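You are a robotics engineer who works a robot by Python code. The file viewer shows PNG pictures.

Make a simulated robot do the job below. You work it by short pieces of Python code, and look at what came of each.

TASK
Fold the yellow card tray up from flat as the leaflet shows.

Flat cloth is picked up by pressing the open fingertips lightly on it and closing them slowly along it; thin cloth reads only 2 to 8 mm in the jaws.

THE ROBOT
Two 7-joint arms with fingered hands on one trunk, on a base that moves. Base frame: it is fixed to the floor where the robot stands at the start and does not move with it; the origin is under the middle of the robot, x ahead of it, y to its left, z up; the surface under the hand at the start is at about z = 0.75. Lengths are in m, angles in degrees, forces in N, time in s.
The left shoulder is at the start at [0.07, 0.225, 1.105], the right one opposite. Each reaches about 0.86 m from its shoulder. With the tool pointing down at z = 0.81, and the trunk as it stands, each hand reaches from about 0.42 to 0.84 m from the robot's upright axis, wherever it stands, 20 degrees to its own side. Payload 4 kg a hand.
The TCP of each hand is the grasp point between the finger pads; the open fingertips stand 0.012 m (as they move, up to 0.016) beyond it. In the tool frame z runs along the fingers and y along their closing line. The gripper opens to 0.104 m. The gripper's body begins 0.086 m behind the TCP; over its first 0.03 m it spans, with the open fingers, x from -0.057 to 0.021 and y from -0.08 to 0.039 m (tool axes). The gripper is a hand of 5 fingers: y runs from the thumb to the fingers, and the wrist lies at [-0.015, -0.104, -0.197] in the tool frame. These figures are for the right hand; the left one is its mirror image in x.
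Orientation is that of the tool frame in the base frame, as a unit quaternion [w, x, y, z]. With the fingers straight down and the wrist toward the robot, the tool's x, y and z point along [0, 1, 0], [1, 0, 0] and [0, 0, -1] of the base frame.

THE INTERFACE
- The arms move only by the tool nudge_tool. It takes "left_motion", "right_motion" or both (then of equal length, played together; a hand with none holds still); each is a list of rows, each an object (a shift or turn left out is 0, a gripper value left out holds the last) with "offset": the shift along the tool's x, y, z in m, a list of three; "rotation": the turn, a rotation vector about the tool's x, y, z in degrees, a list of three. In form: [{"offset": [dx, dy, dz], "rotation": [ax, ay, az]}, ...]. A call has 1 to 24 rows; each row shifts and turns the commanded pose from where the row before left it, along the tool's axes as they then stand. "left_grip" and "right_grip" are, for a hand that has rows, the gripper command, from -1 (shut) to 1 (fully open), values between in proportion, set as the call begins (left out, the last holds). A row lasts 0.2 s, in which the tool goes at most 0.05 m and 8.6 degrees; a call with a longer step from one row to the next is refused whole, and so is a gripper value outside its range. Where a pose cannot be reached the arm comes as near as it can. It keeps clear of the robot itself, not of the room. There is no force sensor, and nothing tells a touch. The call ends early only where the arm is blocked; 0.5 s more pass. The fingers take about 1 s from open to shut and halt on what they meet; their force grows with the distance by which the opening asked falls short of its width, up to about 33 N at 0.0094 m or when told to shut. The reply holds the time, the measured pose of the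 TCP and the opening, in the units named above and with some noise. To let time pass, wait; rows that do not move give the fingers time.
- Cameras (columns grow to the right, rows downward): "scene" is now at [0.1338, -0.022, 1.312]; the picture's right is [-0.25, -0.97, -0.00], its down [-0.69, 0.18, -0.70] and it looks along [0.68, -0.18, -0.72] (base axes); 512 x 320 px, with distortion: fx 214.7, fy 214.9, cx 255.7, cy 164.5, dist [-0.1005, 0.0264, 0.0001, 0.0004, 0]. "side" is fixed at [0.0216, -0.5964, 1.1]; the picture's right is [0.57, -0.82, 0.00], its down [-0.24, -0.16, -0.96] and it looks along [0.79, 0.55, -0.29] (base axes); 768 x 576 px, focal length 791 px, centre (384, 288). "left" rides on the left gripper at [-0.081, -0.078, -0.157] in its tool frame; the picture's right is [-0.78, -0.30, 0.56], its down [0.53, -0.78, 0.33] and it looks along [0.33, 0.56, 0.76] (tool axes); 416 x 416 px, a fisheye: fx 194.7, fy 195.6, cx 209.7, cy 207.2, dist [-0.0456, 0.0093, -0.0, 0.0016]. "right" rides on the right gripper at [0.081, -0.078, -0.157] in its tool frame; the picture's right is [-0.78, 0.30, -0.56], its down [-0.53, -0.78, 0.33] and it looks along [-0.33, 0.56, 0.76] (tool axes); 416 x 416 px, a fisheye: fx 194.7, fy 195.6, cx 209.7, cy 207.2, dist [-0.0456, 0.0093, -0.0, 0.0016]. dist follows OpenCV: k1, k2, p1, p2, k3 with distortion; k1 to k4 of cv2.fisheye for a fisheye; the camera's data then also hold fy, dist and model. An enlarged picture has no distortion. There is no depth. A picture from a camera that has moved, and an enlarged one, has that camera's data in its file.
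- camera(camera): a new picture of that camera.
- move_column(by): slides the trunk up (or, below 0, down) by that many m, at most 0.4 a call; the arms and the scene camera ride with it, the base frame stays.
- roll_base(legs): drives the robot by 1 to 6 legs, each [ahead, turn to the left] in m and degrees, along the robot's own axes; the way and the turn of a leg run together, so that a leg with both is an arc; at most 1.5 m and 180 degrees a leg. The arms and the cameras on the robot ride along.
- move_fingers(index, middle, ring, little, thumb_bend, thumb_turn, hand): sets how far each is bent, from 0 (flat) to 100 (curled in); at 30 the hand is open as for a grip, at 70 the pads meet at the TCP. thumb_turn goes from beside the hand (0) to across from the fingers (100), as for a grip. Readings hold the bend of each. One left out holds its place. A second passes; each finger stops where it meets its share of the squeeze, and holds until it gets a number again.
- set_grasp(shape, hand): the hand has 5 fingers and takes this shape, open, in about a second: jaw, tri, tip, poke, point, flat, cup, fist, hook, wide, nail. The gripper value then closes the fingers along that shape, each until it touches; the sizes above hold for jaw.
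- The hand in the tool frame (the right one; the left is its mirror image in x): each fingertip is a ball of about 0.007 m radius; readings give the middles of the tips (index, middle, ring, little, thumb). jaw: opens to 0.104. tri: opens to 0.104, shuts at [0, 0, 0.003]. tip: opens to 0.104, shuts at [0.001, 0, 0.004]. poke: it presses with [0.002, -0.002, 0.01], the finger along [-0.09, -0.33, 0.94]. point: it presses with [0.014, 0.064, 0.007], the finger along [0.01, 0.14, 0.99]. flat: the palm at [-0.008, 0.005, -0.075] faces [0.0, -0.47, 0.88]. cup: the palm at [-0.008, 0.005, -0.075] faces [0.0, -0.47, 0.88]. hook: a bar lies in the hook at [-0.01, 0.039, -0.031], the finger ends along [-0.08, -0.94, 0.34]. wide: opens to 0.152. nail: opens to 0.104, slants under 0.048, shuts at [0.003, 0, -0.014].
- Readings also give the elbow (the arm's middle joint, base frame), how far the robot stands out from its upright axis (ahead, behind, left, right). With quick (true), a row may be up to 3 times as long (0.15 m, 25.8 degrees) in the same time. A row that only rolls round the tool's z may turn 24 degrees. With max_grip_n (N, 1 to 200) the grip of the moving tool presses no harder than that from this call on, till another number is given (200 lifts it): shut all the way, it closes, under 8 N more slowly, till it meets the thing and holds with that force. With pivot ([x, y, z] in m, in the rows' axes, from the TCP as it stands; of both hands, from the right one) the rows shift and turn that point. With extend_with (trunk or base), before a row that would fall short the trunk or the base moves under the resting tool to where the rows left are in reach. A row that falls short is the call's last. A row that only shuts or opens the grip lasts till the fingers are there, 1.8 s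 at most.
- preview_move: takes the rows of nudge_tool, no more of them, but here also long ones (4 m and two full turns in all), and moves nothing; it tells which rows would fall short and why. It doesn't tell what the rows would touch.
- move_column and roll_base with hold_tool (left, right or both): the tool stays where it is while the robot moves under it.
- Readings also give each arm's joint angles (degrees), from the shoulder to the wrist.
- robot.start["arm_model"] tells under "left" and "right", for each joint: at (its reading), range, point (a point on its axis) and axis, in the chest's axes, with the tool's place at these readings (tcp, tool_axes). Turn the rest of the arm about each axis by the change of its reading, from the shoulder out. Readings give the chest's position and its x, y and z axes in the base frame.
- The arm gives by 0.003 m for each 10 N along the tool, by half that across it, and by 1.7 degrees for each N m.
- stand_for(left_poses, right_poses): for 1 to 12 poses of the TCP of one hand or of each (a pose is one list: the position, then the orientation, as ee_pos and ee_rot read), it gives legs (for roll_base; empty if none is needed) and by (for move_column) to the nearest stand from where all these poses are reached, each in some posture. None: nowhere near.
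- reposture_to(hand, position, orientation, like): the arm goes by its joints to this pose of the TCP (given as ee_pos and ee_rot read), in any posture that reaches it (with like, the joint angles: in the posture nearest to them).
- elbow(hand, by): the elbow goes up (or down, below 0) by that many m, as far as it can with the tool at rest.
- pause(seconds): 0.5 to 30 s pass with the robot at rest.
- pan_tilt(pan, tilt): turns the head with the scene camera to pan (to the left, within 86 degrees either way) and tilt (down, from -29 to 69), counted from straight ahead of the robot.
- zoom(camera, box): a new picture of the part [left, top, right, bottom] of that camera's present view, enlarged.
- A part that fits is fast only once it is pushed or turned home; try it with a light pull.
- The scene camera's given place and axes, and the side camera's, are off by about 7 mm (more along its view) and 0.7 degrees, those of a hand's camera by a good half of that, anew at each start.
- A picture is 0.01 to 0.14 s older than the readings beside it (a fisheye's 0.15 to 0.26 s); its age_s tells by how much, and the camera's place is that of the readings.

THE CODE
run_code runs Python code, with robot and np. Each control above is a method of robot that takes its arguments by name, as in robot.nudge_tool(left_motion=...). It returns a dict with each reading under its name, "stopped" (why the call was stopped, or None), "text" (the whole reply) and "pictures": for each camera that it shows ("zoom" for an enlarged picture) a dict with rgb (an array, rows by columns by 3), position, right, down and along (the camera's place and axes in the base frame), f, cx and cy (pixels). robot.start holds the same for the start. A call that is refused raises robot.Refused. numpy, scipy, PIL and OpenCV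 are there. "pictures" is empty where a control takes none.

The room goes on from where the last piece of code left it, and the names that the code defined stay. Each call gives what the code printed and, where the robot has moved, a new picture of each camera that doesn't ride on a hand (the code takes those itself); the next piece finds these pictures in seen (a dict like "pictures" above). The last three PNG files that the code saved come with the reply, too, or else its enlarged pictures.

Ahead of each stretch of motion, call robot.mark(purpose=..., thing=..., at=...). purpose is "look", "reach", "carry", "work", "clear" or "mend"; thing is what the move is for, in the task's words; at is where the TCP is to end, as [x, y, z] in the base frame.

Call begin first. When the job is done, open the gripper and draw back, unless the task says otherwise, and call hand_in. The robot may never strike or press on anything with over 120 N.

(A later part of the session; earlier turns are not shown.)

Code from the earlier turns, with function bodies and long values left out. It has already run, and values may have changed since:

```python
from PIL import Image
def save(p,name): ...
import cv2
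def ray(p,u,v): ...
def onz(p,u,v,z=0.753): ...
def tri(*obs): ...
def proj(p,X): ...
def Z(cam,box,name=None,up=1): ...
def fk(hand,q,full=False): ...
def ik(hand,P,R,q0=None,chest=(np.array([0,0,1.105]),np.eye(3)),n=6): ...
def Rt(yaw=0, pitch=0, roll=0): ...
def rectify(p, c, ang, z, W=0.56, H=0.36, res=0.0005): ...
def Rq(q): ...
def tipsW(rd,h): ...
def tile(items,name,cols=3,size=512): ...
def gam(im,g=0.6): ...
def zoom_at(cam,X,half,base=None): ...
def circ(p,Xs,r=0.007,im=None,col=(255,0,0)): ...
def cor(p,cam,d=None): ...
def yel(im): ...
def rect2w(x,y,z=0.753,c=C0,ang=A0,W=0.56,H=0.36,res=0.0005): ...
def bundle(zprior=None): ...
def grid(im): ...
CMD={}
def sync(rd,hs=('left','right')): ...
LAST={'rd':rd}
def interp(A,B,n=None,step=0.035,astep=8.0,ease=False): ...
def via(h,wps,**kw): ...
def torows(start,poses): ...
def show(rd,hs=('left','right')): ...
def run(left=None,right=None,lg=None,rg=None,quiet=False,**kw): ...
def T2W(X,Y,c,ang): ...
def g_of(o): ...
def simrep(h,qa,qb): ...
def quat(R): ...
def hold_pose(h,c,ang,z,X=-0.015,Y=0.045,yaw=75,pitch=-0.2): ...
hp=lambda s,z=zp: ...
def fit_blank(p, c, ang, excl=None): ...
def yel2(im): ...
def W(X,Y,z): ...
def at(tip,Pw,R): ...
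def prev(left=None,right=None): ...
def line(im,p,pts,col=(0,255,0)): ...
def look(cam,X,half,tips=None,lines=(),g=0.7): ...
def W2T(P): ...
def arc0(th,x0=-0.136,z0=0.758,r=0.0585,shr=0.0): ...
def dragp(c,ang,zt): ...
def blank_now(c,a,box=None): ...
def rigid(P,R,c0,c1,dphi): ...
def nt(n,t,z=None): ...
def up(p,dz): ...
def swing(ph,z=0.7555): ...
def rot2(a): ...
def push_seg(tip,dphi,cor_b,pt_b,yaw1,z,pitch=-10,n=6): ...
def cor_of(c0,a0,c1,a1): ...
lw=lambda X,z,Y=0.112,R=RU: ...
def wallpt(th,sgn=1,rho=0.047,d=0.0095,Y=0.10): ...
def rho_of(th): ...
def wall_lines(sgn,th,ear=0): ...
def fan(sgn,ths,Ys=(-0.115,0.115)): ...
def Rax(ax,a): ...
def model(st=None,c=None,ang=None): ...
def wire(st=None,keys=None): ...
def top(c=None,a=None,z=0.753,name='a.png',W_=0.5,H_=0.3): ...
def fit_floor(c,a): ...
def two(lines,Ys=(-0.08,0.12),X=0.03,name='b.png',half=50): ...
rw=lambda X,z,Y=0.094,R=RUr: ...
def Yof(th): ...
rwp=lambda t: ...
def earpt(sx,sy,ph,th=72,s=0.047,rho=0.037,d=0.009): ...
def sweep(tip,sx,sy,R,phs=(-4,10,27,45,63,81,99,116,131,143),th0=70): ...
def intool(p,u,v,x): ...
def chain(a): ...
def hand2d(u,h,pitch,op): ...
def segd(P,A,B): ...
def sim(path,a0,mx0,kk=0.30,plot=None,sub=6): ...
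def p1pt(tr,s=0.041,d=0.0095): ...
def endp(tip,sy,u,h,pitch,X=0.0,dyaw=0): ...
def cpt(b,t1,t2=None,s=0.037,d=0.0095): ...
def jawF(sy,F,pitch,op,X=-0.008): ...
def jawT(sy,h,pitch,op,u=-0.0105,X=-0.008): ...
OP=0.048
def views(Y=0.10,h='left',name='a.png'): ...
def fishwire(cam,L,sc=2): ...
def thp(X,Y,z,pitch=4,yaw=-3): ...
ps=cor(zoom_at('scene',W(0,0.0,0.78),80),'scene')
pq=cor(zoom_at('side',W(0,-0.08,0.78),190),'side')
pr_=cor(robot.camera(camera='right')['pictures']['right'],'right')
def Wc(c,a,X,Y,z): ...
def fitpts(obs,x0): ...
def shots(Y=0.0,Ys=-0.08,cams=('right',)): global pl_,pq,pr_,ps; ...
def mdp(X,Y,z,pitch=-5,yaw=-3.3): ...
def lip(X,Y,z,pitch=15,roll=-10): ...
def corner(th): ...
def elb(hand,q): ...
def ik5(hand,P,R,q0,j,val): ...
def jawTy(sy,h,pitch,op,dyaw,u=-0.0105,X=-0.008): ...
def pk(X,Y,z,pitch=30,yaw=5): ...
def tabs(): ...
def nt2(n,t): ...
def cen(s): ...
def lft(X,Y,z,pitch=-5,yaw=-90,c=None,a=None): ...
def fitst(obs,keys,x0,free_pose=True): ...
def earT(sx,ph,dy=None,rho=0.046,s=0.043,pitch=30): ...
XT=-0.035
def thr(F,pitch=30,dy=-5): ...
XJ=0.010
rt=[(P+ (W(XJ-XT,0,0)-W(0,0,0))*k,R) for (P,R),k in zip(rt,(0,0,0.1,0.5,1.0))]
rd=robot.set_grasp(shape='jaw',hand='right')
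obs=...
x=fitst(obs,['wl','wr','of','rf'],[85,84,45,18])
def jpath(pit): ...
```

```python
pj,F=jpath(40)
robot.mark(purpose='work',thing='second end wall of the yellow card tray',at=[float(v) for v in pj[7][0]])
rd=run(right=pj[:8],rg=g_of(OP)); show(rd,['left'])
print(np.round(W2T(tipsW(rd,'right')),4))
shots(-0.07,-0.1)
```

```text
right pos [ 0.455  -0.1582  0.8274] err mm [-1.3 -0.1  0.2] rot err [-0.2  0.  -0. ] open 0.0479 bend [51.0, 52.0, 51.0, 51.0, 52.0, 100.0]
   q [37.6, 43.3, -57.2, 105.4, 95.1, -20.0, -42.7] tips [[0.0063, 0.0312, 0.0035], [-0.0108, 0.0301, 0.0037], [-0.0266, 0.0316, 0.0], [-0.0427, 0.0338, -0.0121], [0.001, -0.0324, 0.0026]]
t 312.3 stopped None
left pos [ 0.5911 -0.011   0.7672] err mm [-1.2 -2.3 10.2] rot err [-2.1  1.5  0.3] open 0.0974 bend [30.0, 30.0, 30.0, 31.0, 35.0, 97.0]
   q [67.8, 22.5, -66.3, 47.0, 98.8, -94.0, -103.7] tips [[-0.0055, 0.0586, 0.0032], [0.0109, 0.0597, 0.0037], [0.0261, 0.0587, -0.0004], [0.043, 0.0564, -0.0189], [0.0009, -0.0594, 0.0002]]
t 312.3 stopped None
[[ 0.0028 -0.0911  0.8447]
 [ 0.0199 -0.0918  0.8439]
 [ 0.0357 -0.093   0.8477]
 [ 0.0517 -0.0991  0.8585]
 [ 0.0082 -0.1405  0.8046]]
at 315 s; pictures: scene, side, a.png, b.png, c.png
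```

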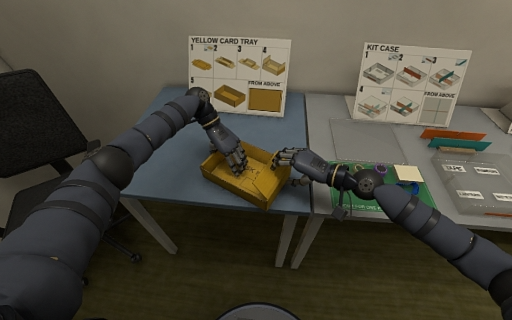

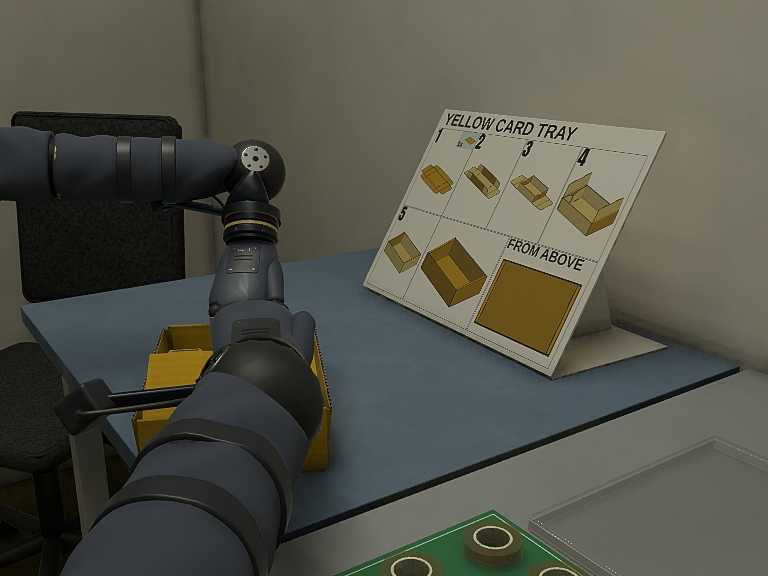

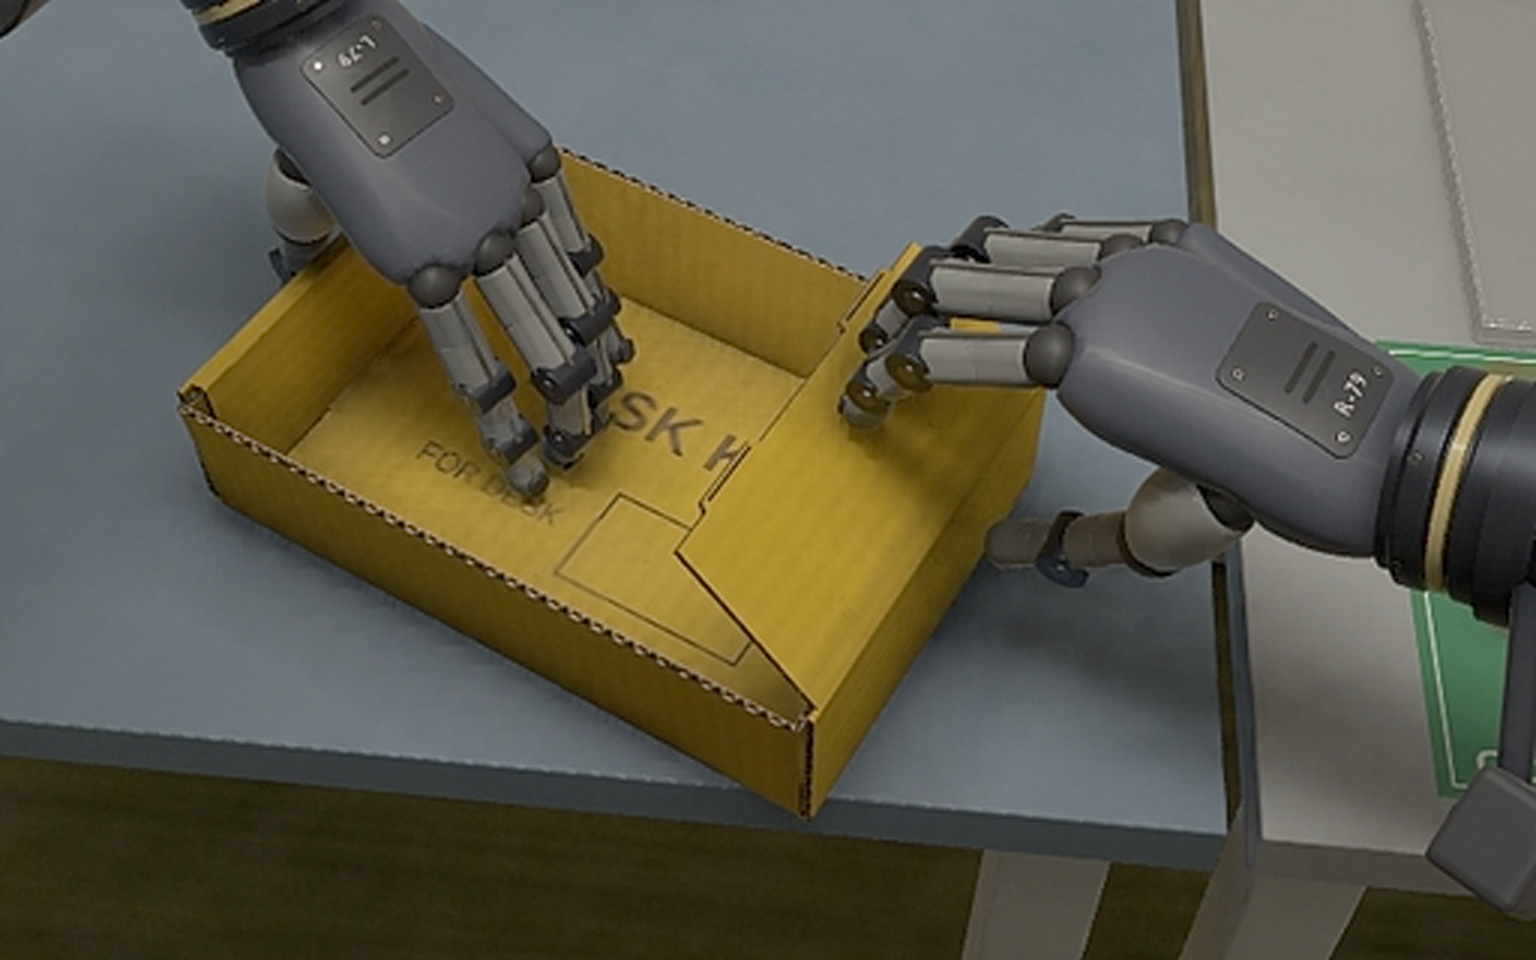

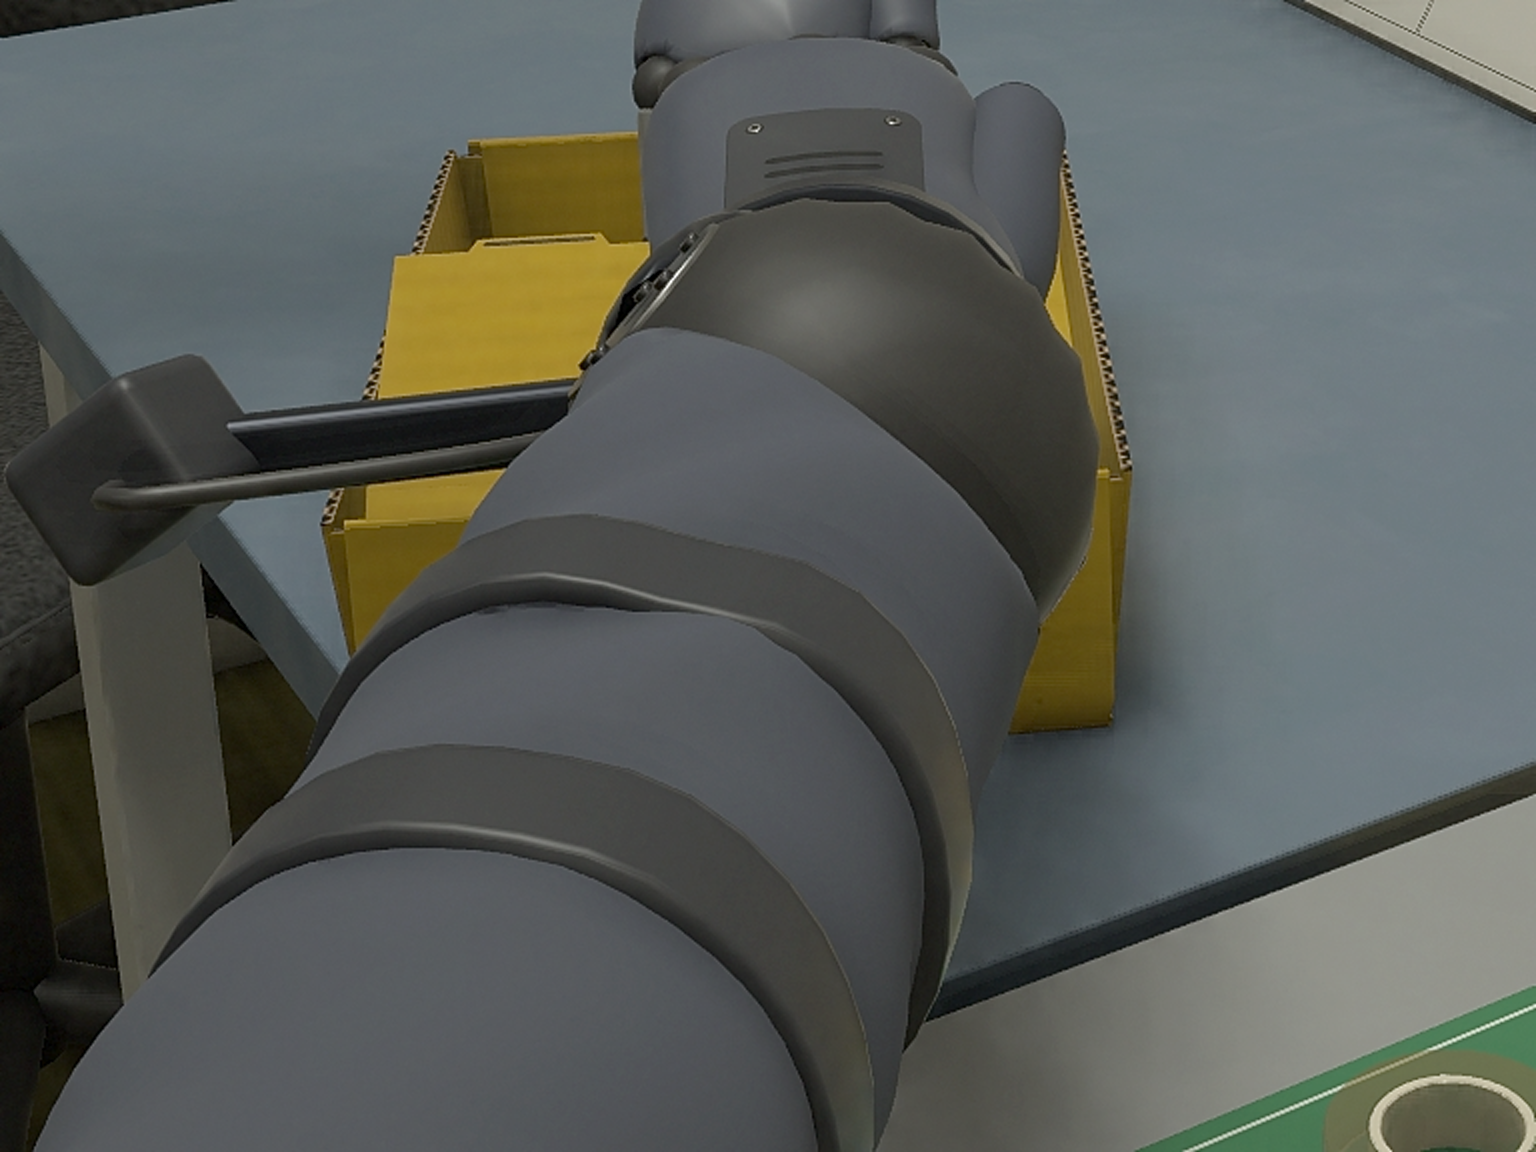

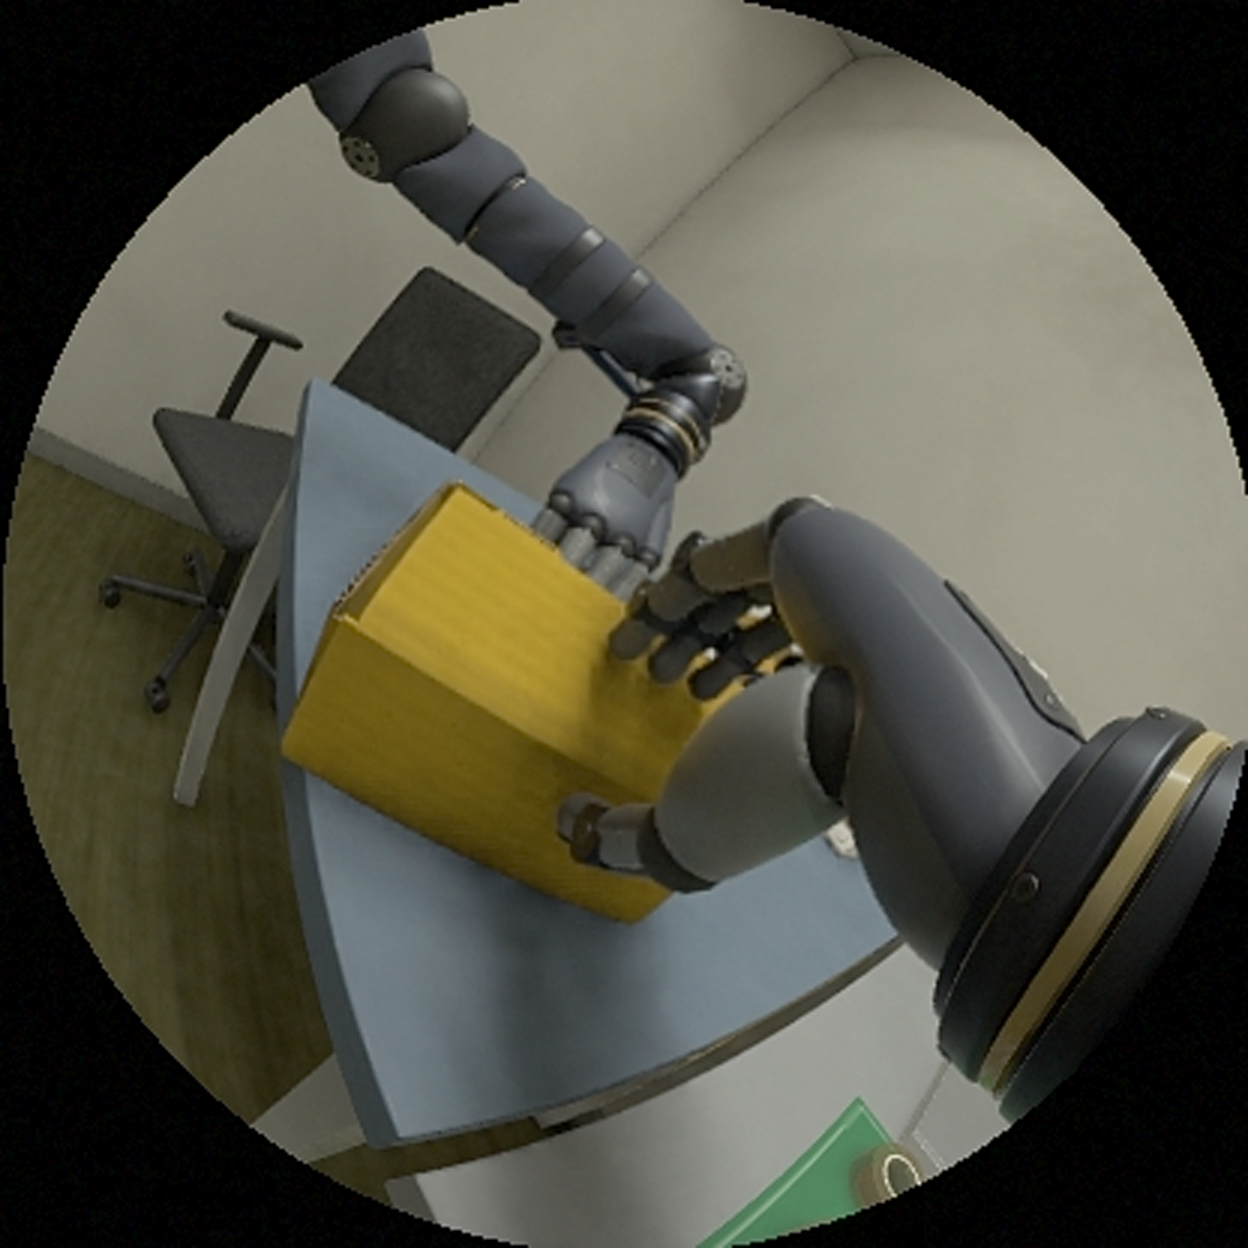

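```python
pj2=[pj[8],jawT(-1,0.042,40,OP,X=XJ),jawT(-1,0.041,33,OP,X=XJ),jawT(-1,0.040,26,OP,X=XJ),jawT(-1,0.039,19,OP,X=XJ)]
for P,R in pj2: print(np.round(W2T(P+R@np.array([0,OP/2+0.007,0.004])),4),np.round(W2T(P+R@np.array([0,-OP/2-0.007,0.003])),4))
if prev(right=pj2):
    robot.mark(purpose='work',thing='inner wall of the yellow card tray',at=[float(v) for v in pj2[-1][0]])
    rd=run(right=pj2); show(rd,['left'])
    print(np.round(W2T(tipsW(rd,'right')),4))
    shots(-0.07,-0.1)
    Image.fromarray(cv2.resize(look('left',W(0.0,-0.10,0.79),60),None,fx=2,fy=2)).save('b.png')
```

```text
[[ 0.01   -0.0845  0.8382]] [[ 0.01   -0.1326  0.7991]]
[[ 0.01   -0.0799  0.8326]] [[ 0.01   -0.128   0.7935]]
[[ 0.01   -0.0755  0.8254]] [[ 0.01   -0.128   0.7925]]
[[ 0.01   -0.0718  0.8178]] [[ 0.01   -0.128   0.7915]]
[[ 0.01   -0.0691  0.8097]] [[ 0.01   -0.128   0.7905]]
every row is in reach
right pos [ 0.4678 -0.1462  0.8045] err mm [-0.6  0.6  1.1] rot err [-0.4 -0.2 -0.3] open 0.0481 bend [51.0, 52.0, 51.0, 51.0, 52.0, 100.0]
   q [51.6, 37.2, -66.9, 103.2, 66.8, -38.6, -7.9] tips [[0.0063, 0.0312, 0.0035], [-0.0108, 0.0301, 0.0037], [-0.0266, 0.0316, 0.0], [-0.0427, 0.0338, -0.0121], [0.001, -0.0324, 0.0026]]
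t 318.6 stopped None
left pos [ 0.5912 -0.0109  0.7676] err mm [-1.1 -2.2 10.6] rot err [-2.2  1.4  0.4] open 0.0974 bend [30.0, 30.0, 30.0, 31.0, 35.0, 97.0]
   q [67.8, 22.5, -66.2, 47.0, 98.9, -94.0, -103.6] tips [[-0.0055, 0.0586, 0.0032], [0.0109, 0.0597, 0.0037], [0.0261, 0.0587, -0.0004], [0.043, 0.0564, -0.0189], [0.0009, -0.0594, 0.0002]]
t 318.6 stopped None
[[ 0.0029 -0.069   0.8112]
 [ 0.02   -0.0701  0.8108]
 [ 0.0358 -0.0699  0.8149]
 [ 0.0518 -0.0719  0.8272]
 [ 0.0081 -0.1295  0.7915]]
at 323 s; pictures: scene, side, a.png, c.png, b.png
```

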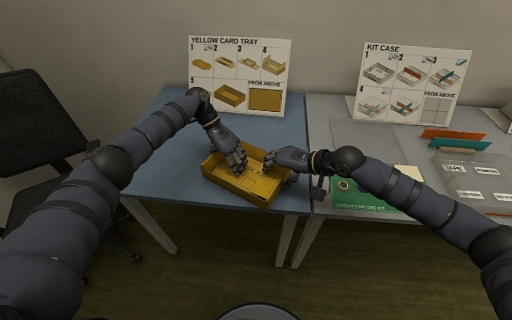

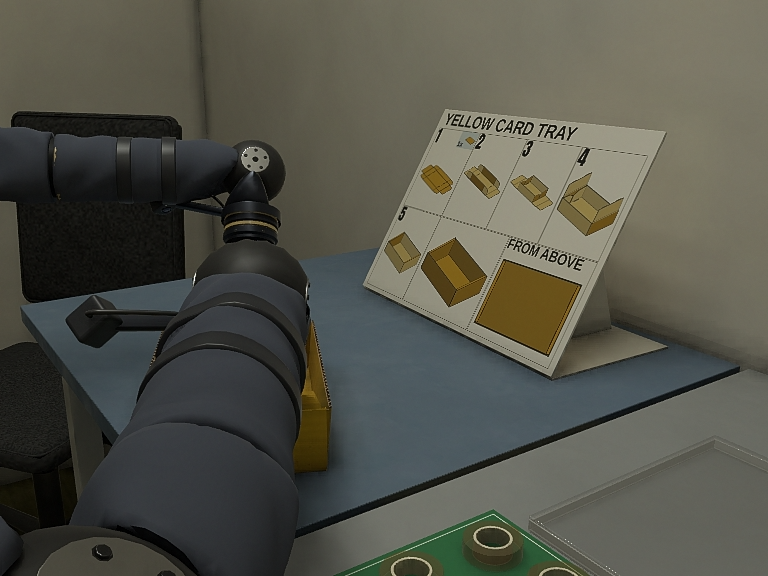

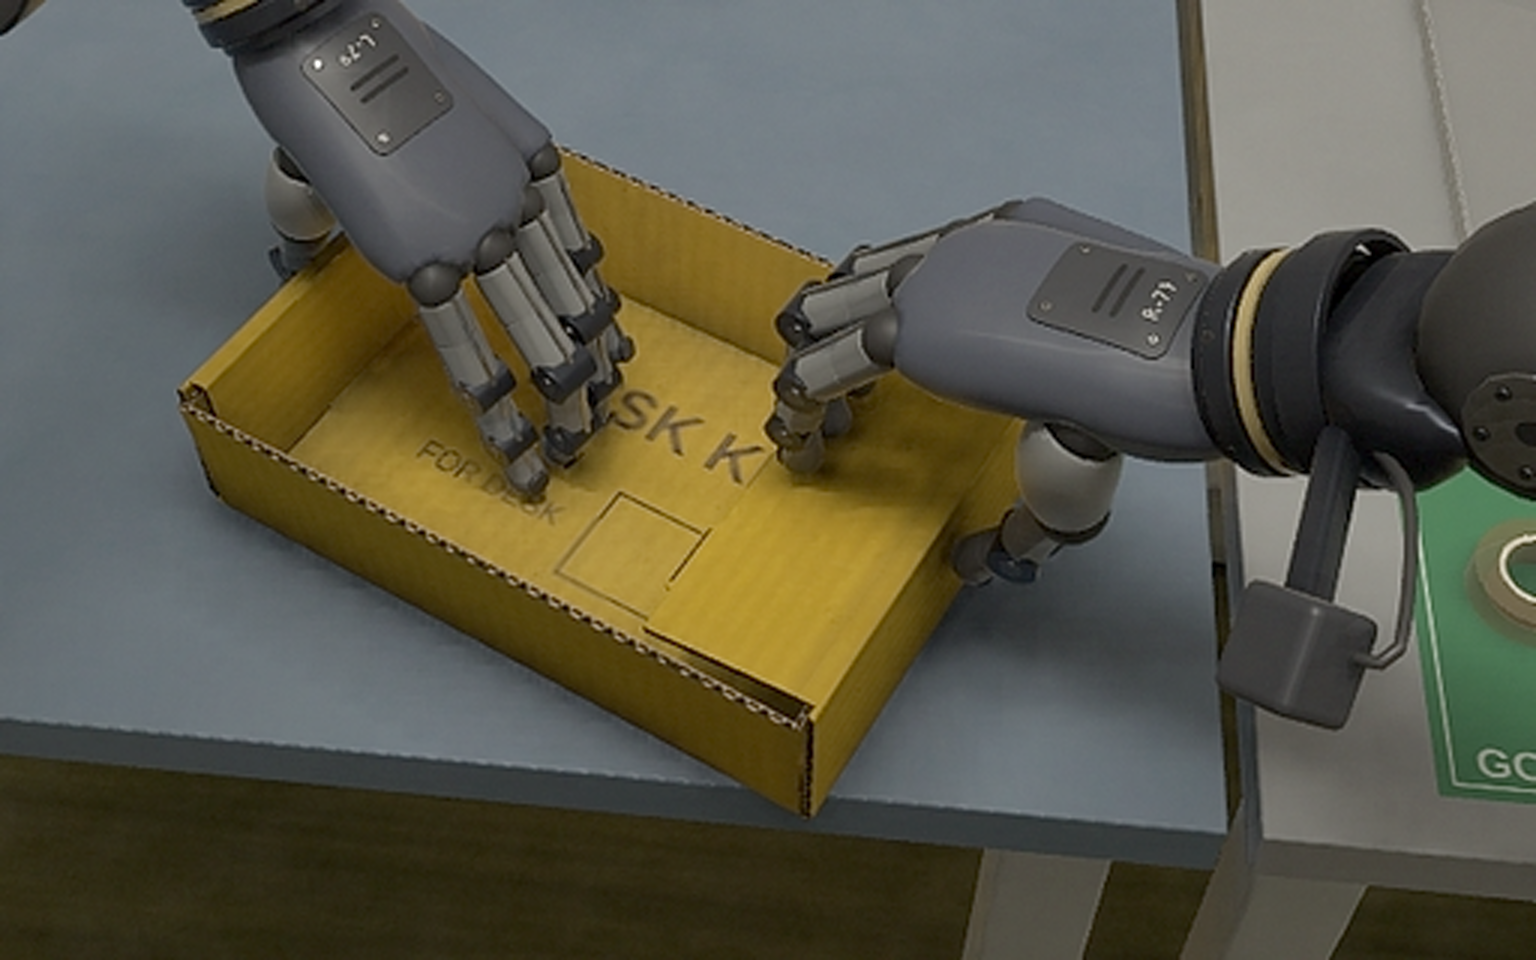

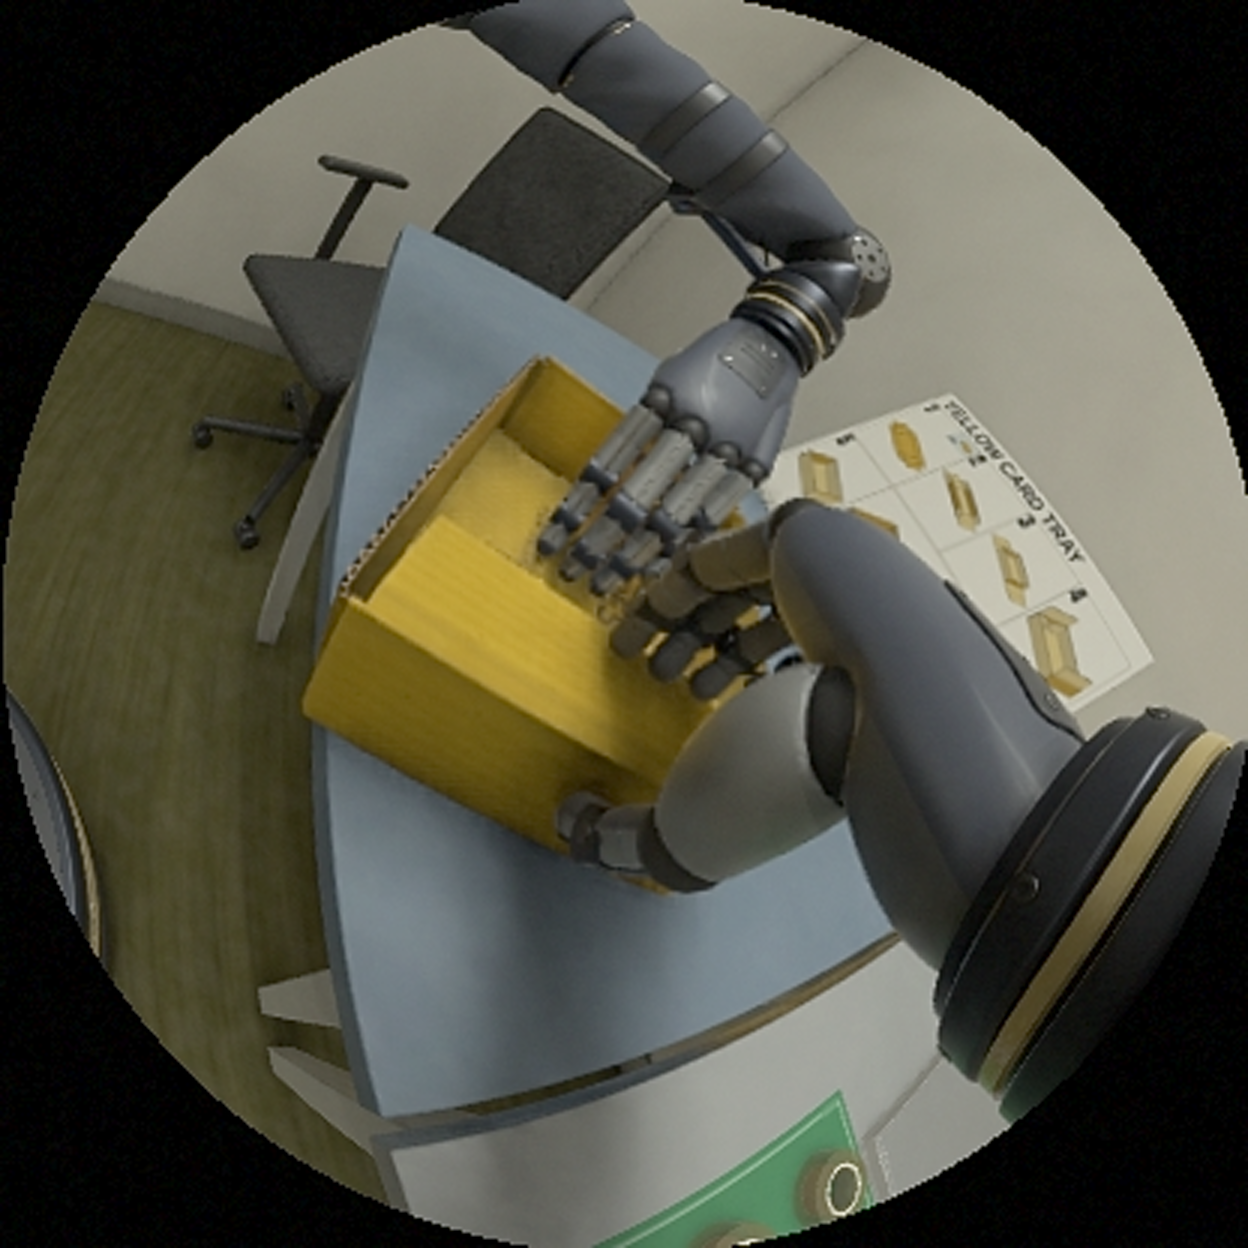

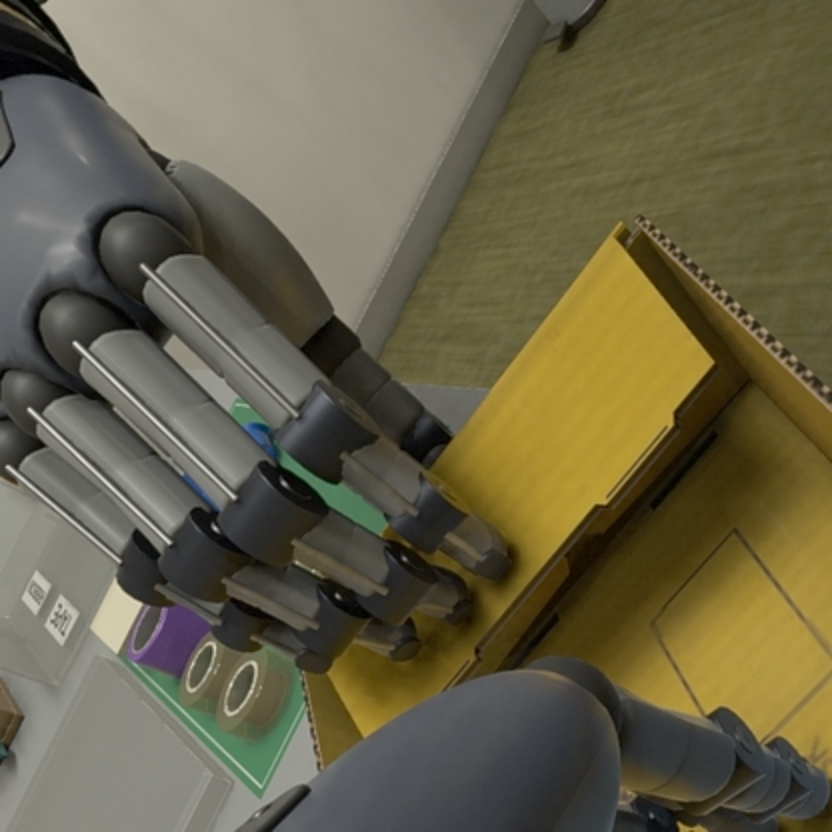

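```python
robot.mark(purpose='work',thing='inner wall of the yellow card tray',at=[float(v) for v in jawT(-1,0.032,5,0.037,X=XJ)[0]])
rd=run(right=[jawT(-1,0.038,14,OP,X=XJ),jawT(-1,0.037,10,OP,X=XJ)])
if abs(rd['right_ee_pos'][2]-CMD['right'][0][2])<0.004:
    rd=run(right=via('right',[jawT(-1,0.032,5,0.037,X=XJ)],n=2),rg=g_of(0.037))
show(rd,['left'])
print(np.round(W2T(tipsW(rd,'right')),4))
shots(-0.07,-0.1)
Image.fromarray(cv2.resize(look('left',W(0.0,-0.10,0.78),50),None,fx=2,fy=2)).save('b.png')
```

```text
right pos [ 0.4693 -0.1439  0.798 ] err mm [-0.4  1.8  1.2] rot err [-0.1 -0.2 -0.1] open 0.0478 bend [51.0, 53.0, 51.0, 51.0, 51.0, 100.0]
   q [56.3, 33.3, -69.1, 100.5, 65.8, -48.5, -4.2] tips [[0.0063, 0.0312, 0.0035], [-0.0104, 0.0302, 0.0033], [-0.0266, 0.0316, 0.0], [-0.0427, 0.0338, -0.0121], [0.001, -0.0324, 0.0026]]
t 323.8 stopped None
right pos [ 0.4658 -0.149   0.7917] err mm [-0.3 -0.   3. ] rot err [-0.4 -0.1 -0.2] open 0.0411 bend [55.0, 53.0, 57.0, 57.0, 55.0, 100.0]
   q [58.2, 31.8, -70.6, 99.1, 65.4, -53.4, -2.8] tips [[0.0054, 0.0272, 0.0041], [-0.0104, 0.0282, 0.0041], [-0.0267, 0.0252, 0.0009], [-0.0427, 0.0257, -0.012], [-0.0003, -0.0262, 0.0017]]
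t 324.8 stopped None
left pos [ 0.591  -0.011   0.7671] err mm [-1.3 -2.3 10.1] rot err [-2.1  1.5  0.3] open 0.0974 bend [30.0, 30.0, 30.0, 31.0, 35.0, 97.0]
   q [67.8, 22.5, -66.3, 47.1, 98.8, -94.0, -103.6] tips [[-0.0055, 0.0586, 0.0032], [0.0109, 0.0597, 0.0037], [0.0261, 0.0587, -0.0004], [0.043, 0.0564, -0.0189], [0.0009, -0.0594, 0.0002]]
t 324.8 stopped None
[[ 0.0045 -0.0756  0.7899]
 [ 0.0203 -0.0747  0.7901]
 [ 0.0366 -0.078   0.7931]
 [ 0.0525 -0.0786  0.8061]
 [ 0.01   -0.1291  0.7878]]
at 329 s; pictures: scene, side, a.png, c.png, b.png
```

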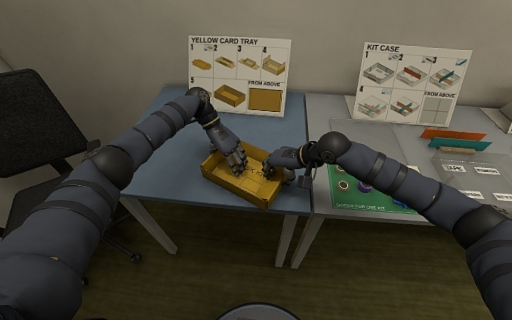

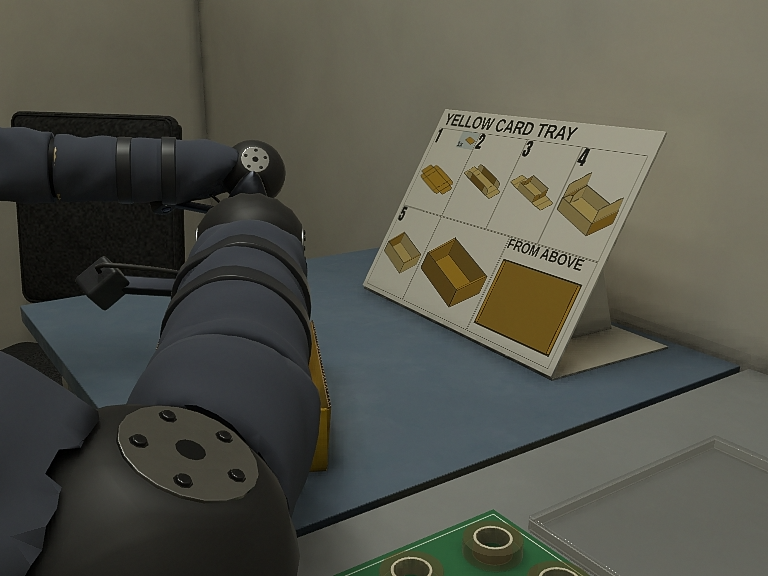

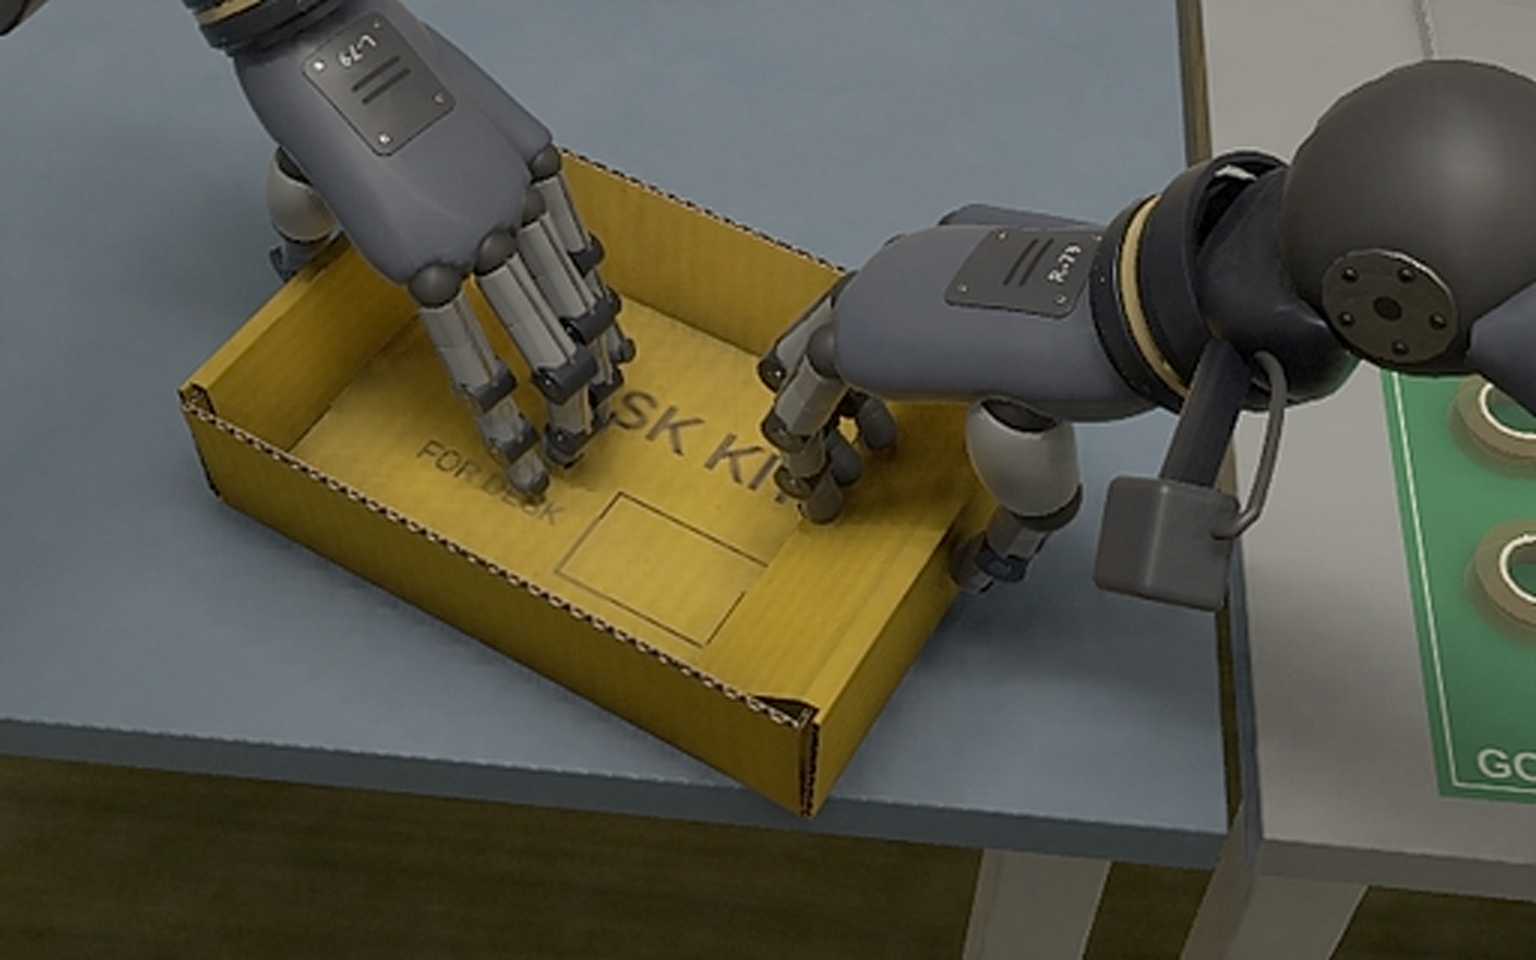

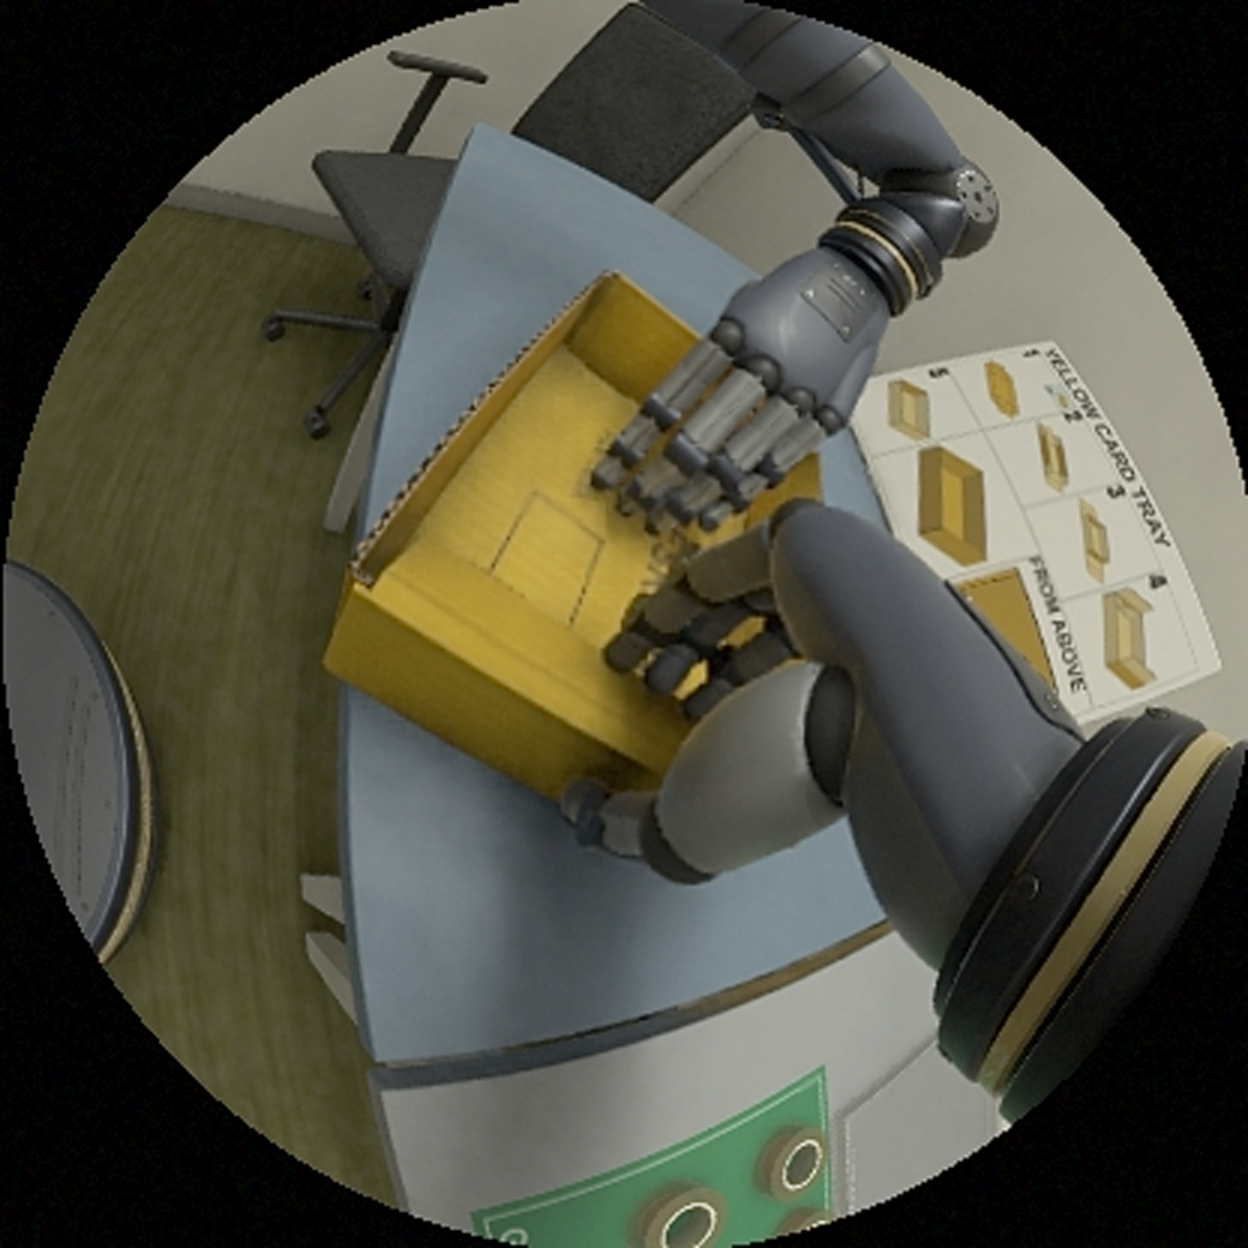

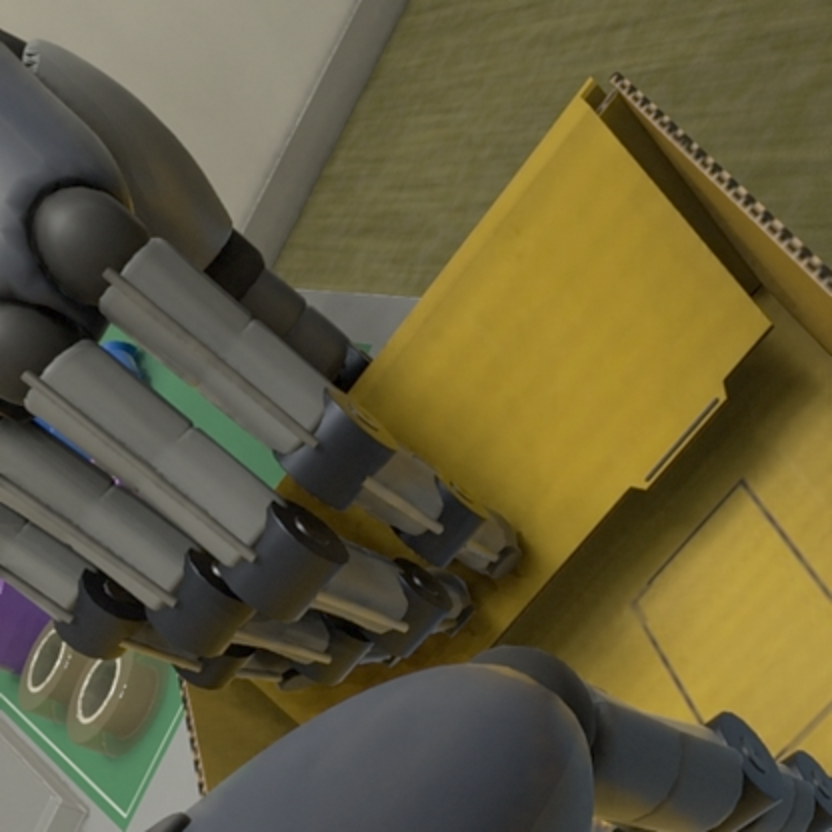

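```python
el=np.array(rd['right_elbow']); sh=np.array(rd['chest position'])+np.array(rd['chest axes']).T@np.array([0.07,-0.225,0]); cam=np.array([0.0216,-0.5964,1.1])
print(el,np.linalg.norm(el-cam), min(np.linalg.norm(sh+(el-sh)*k-cam) for k in np.linspace(0,1,20)))
a=look('scene',W(-0.07,-0.11,0.80),22); b=look('left',W(-0.06,-0.11,0.795),26); c=look('right',W(-0.06,-0.11,0.80),30); d_=look('side',W(0.075,-0.11,0.80),50)
tile([cv2.resize(i,(640,640 if i.shape[0]==i.shape[1] else 420)) if False else cv2.resize(i,(640,560)) for i in (a,b,c,d_)],'a.png',2)
```

```text
[ 0.1422 -0.4278  0.9568] 0.2519455496729403 0.25184409032361416
at 333 s; pictures: a.png
```

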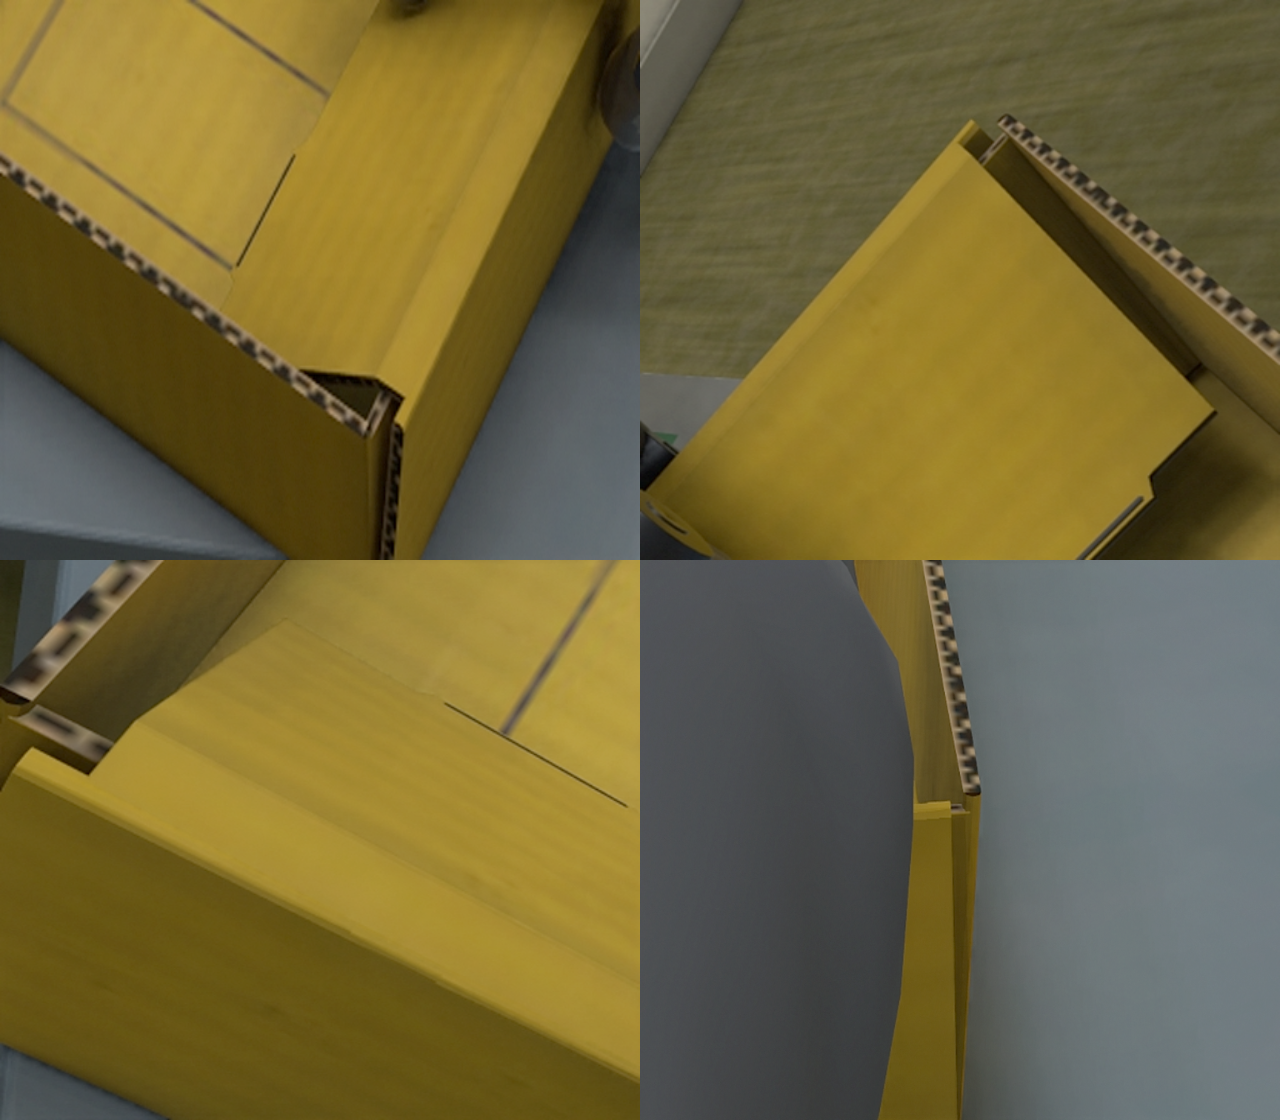

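```python
robot.mark(purpose='work',thing='inner wall of the yellow card tray',at=[float(v) for v in jawT(-1,0.024,0,0.016,-0.0095,XJ)[0]])
rd=run(right=via('right',[jawT(-1,0.028,2,0.025,-0.010,XJ)],n=2),rg=g_of(0.025))
print(np.round(W2T(tipsW(rd,'right')),4))
if abs(rd['right_ee_pos'][2]-CMD['right'][0][2])<0.006:
    rd=run(right=via('right',[jawT(-1,0.025,0,0.016,-0.0095,XJ)],n=2),rg=g_of(0.013))
show(rd,['left'])
print(np.round(W2T(tipsW(rd,'right')),4))
shots(-0.07,-0.1)
Image.fromarray(cv2.resize(look('left',W(-0.02,-0.11,0.775),40),None,fx=2,fy=2)).save('b.png')
```

```text
right pos [ 0.4622 -0.1524  0.7842] err mm [-0.1  0.2  1. ] rot err [-0.3 -0.1 -0.3] open 0.0327 bend [59.0, 58.0, 61.0, 62.0, 58.0, 100.0]
   q [58.9, 31.2, -71.5, 98.4, 65.4, -55.9, -2.4] tips [[0.006, 0.0229, 0.004], [-0.0116, 0.0225, 0.0027], [-0.0263, 0.021, 0.0002], [-0.043, 0.0199, -0.0125], [-0.0002, -0.0208, 0.0016]]
t 333.7 stopped None
[[ 0.004  -0.085   0.7809]
 [ 0.0215 -0.0855  0.7823]
 [ 0.0362 -0.0872  0.7848]
 [ 0.0528 -0.0888  0.7976]
 [ 0.0099 -0.1288  0.7819]]
right pos [ 0.4567 -0.1552  0.7809] err mm [-2.7  0.   1.4] rot err [-0.3 -0.4 -0.1] open 0.0234 bend [64.0, 64.0, 62.0, 64.0, 62.0, 100.0]
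   q [59.4, 30.9, -72.0, 98.0, 65.5, -57.4, -2.3] tips [[0.005, 0.0154, 0.0026], [-0.0113, 0.0171, 0.0029], [-0.0269, 0.0177, 0.0002], [-0.0426, 0.0172, -0.0122], [0.0015, -0.0154, 0.0025]]
t 334.8 stopped None
left pos [ 0.5909 -0.0113  0.7672] err mm [-1.4 -2.6 10.2] rot err [-2.   1.3  0.3] open 0.0974 bend [30.0, 30.0, 30.0, 31.0, 35.0, 97.0]
   q [67.8, 22.5, -66.3, 47.0, 98.8, -94.0, -103.6] tips [[-0.0055, 0.0586, 0.0032], [0.0109, 0.0597, 0.0037], [0.0261, 0.0587, -0.0004], [0.043, 0.0564, -0.0189], [0.0009, -0.0594, 0.0002]]
t 334.8 stopped None
[[ 0.0032 -0.0986  0.7783]
 [ 0.0195 -0.0969  0.7781]
 [ 0.035  -0.0963  0.7809]
 [ 0.0506 -0.0969  0.7935]
 [ 0.0066 -0.1294  0.7784]]
at 339 s; pictures: scene, side, a.png, c.png, b.png
```

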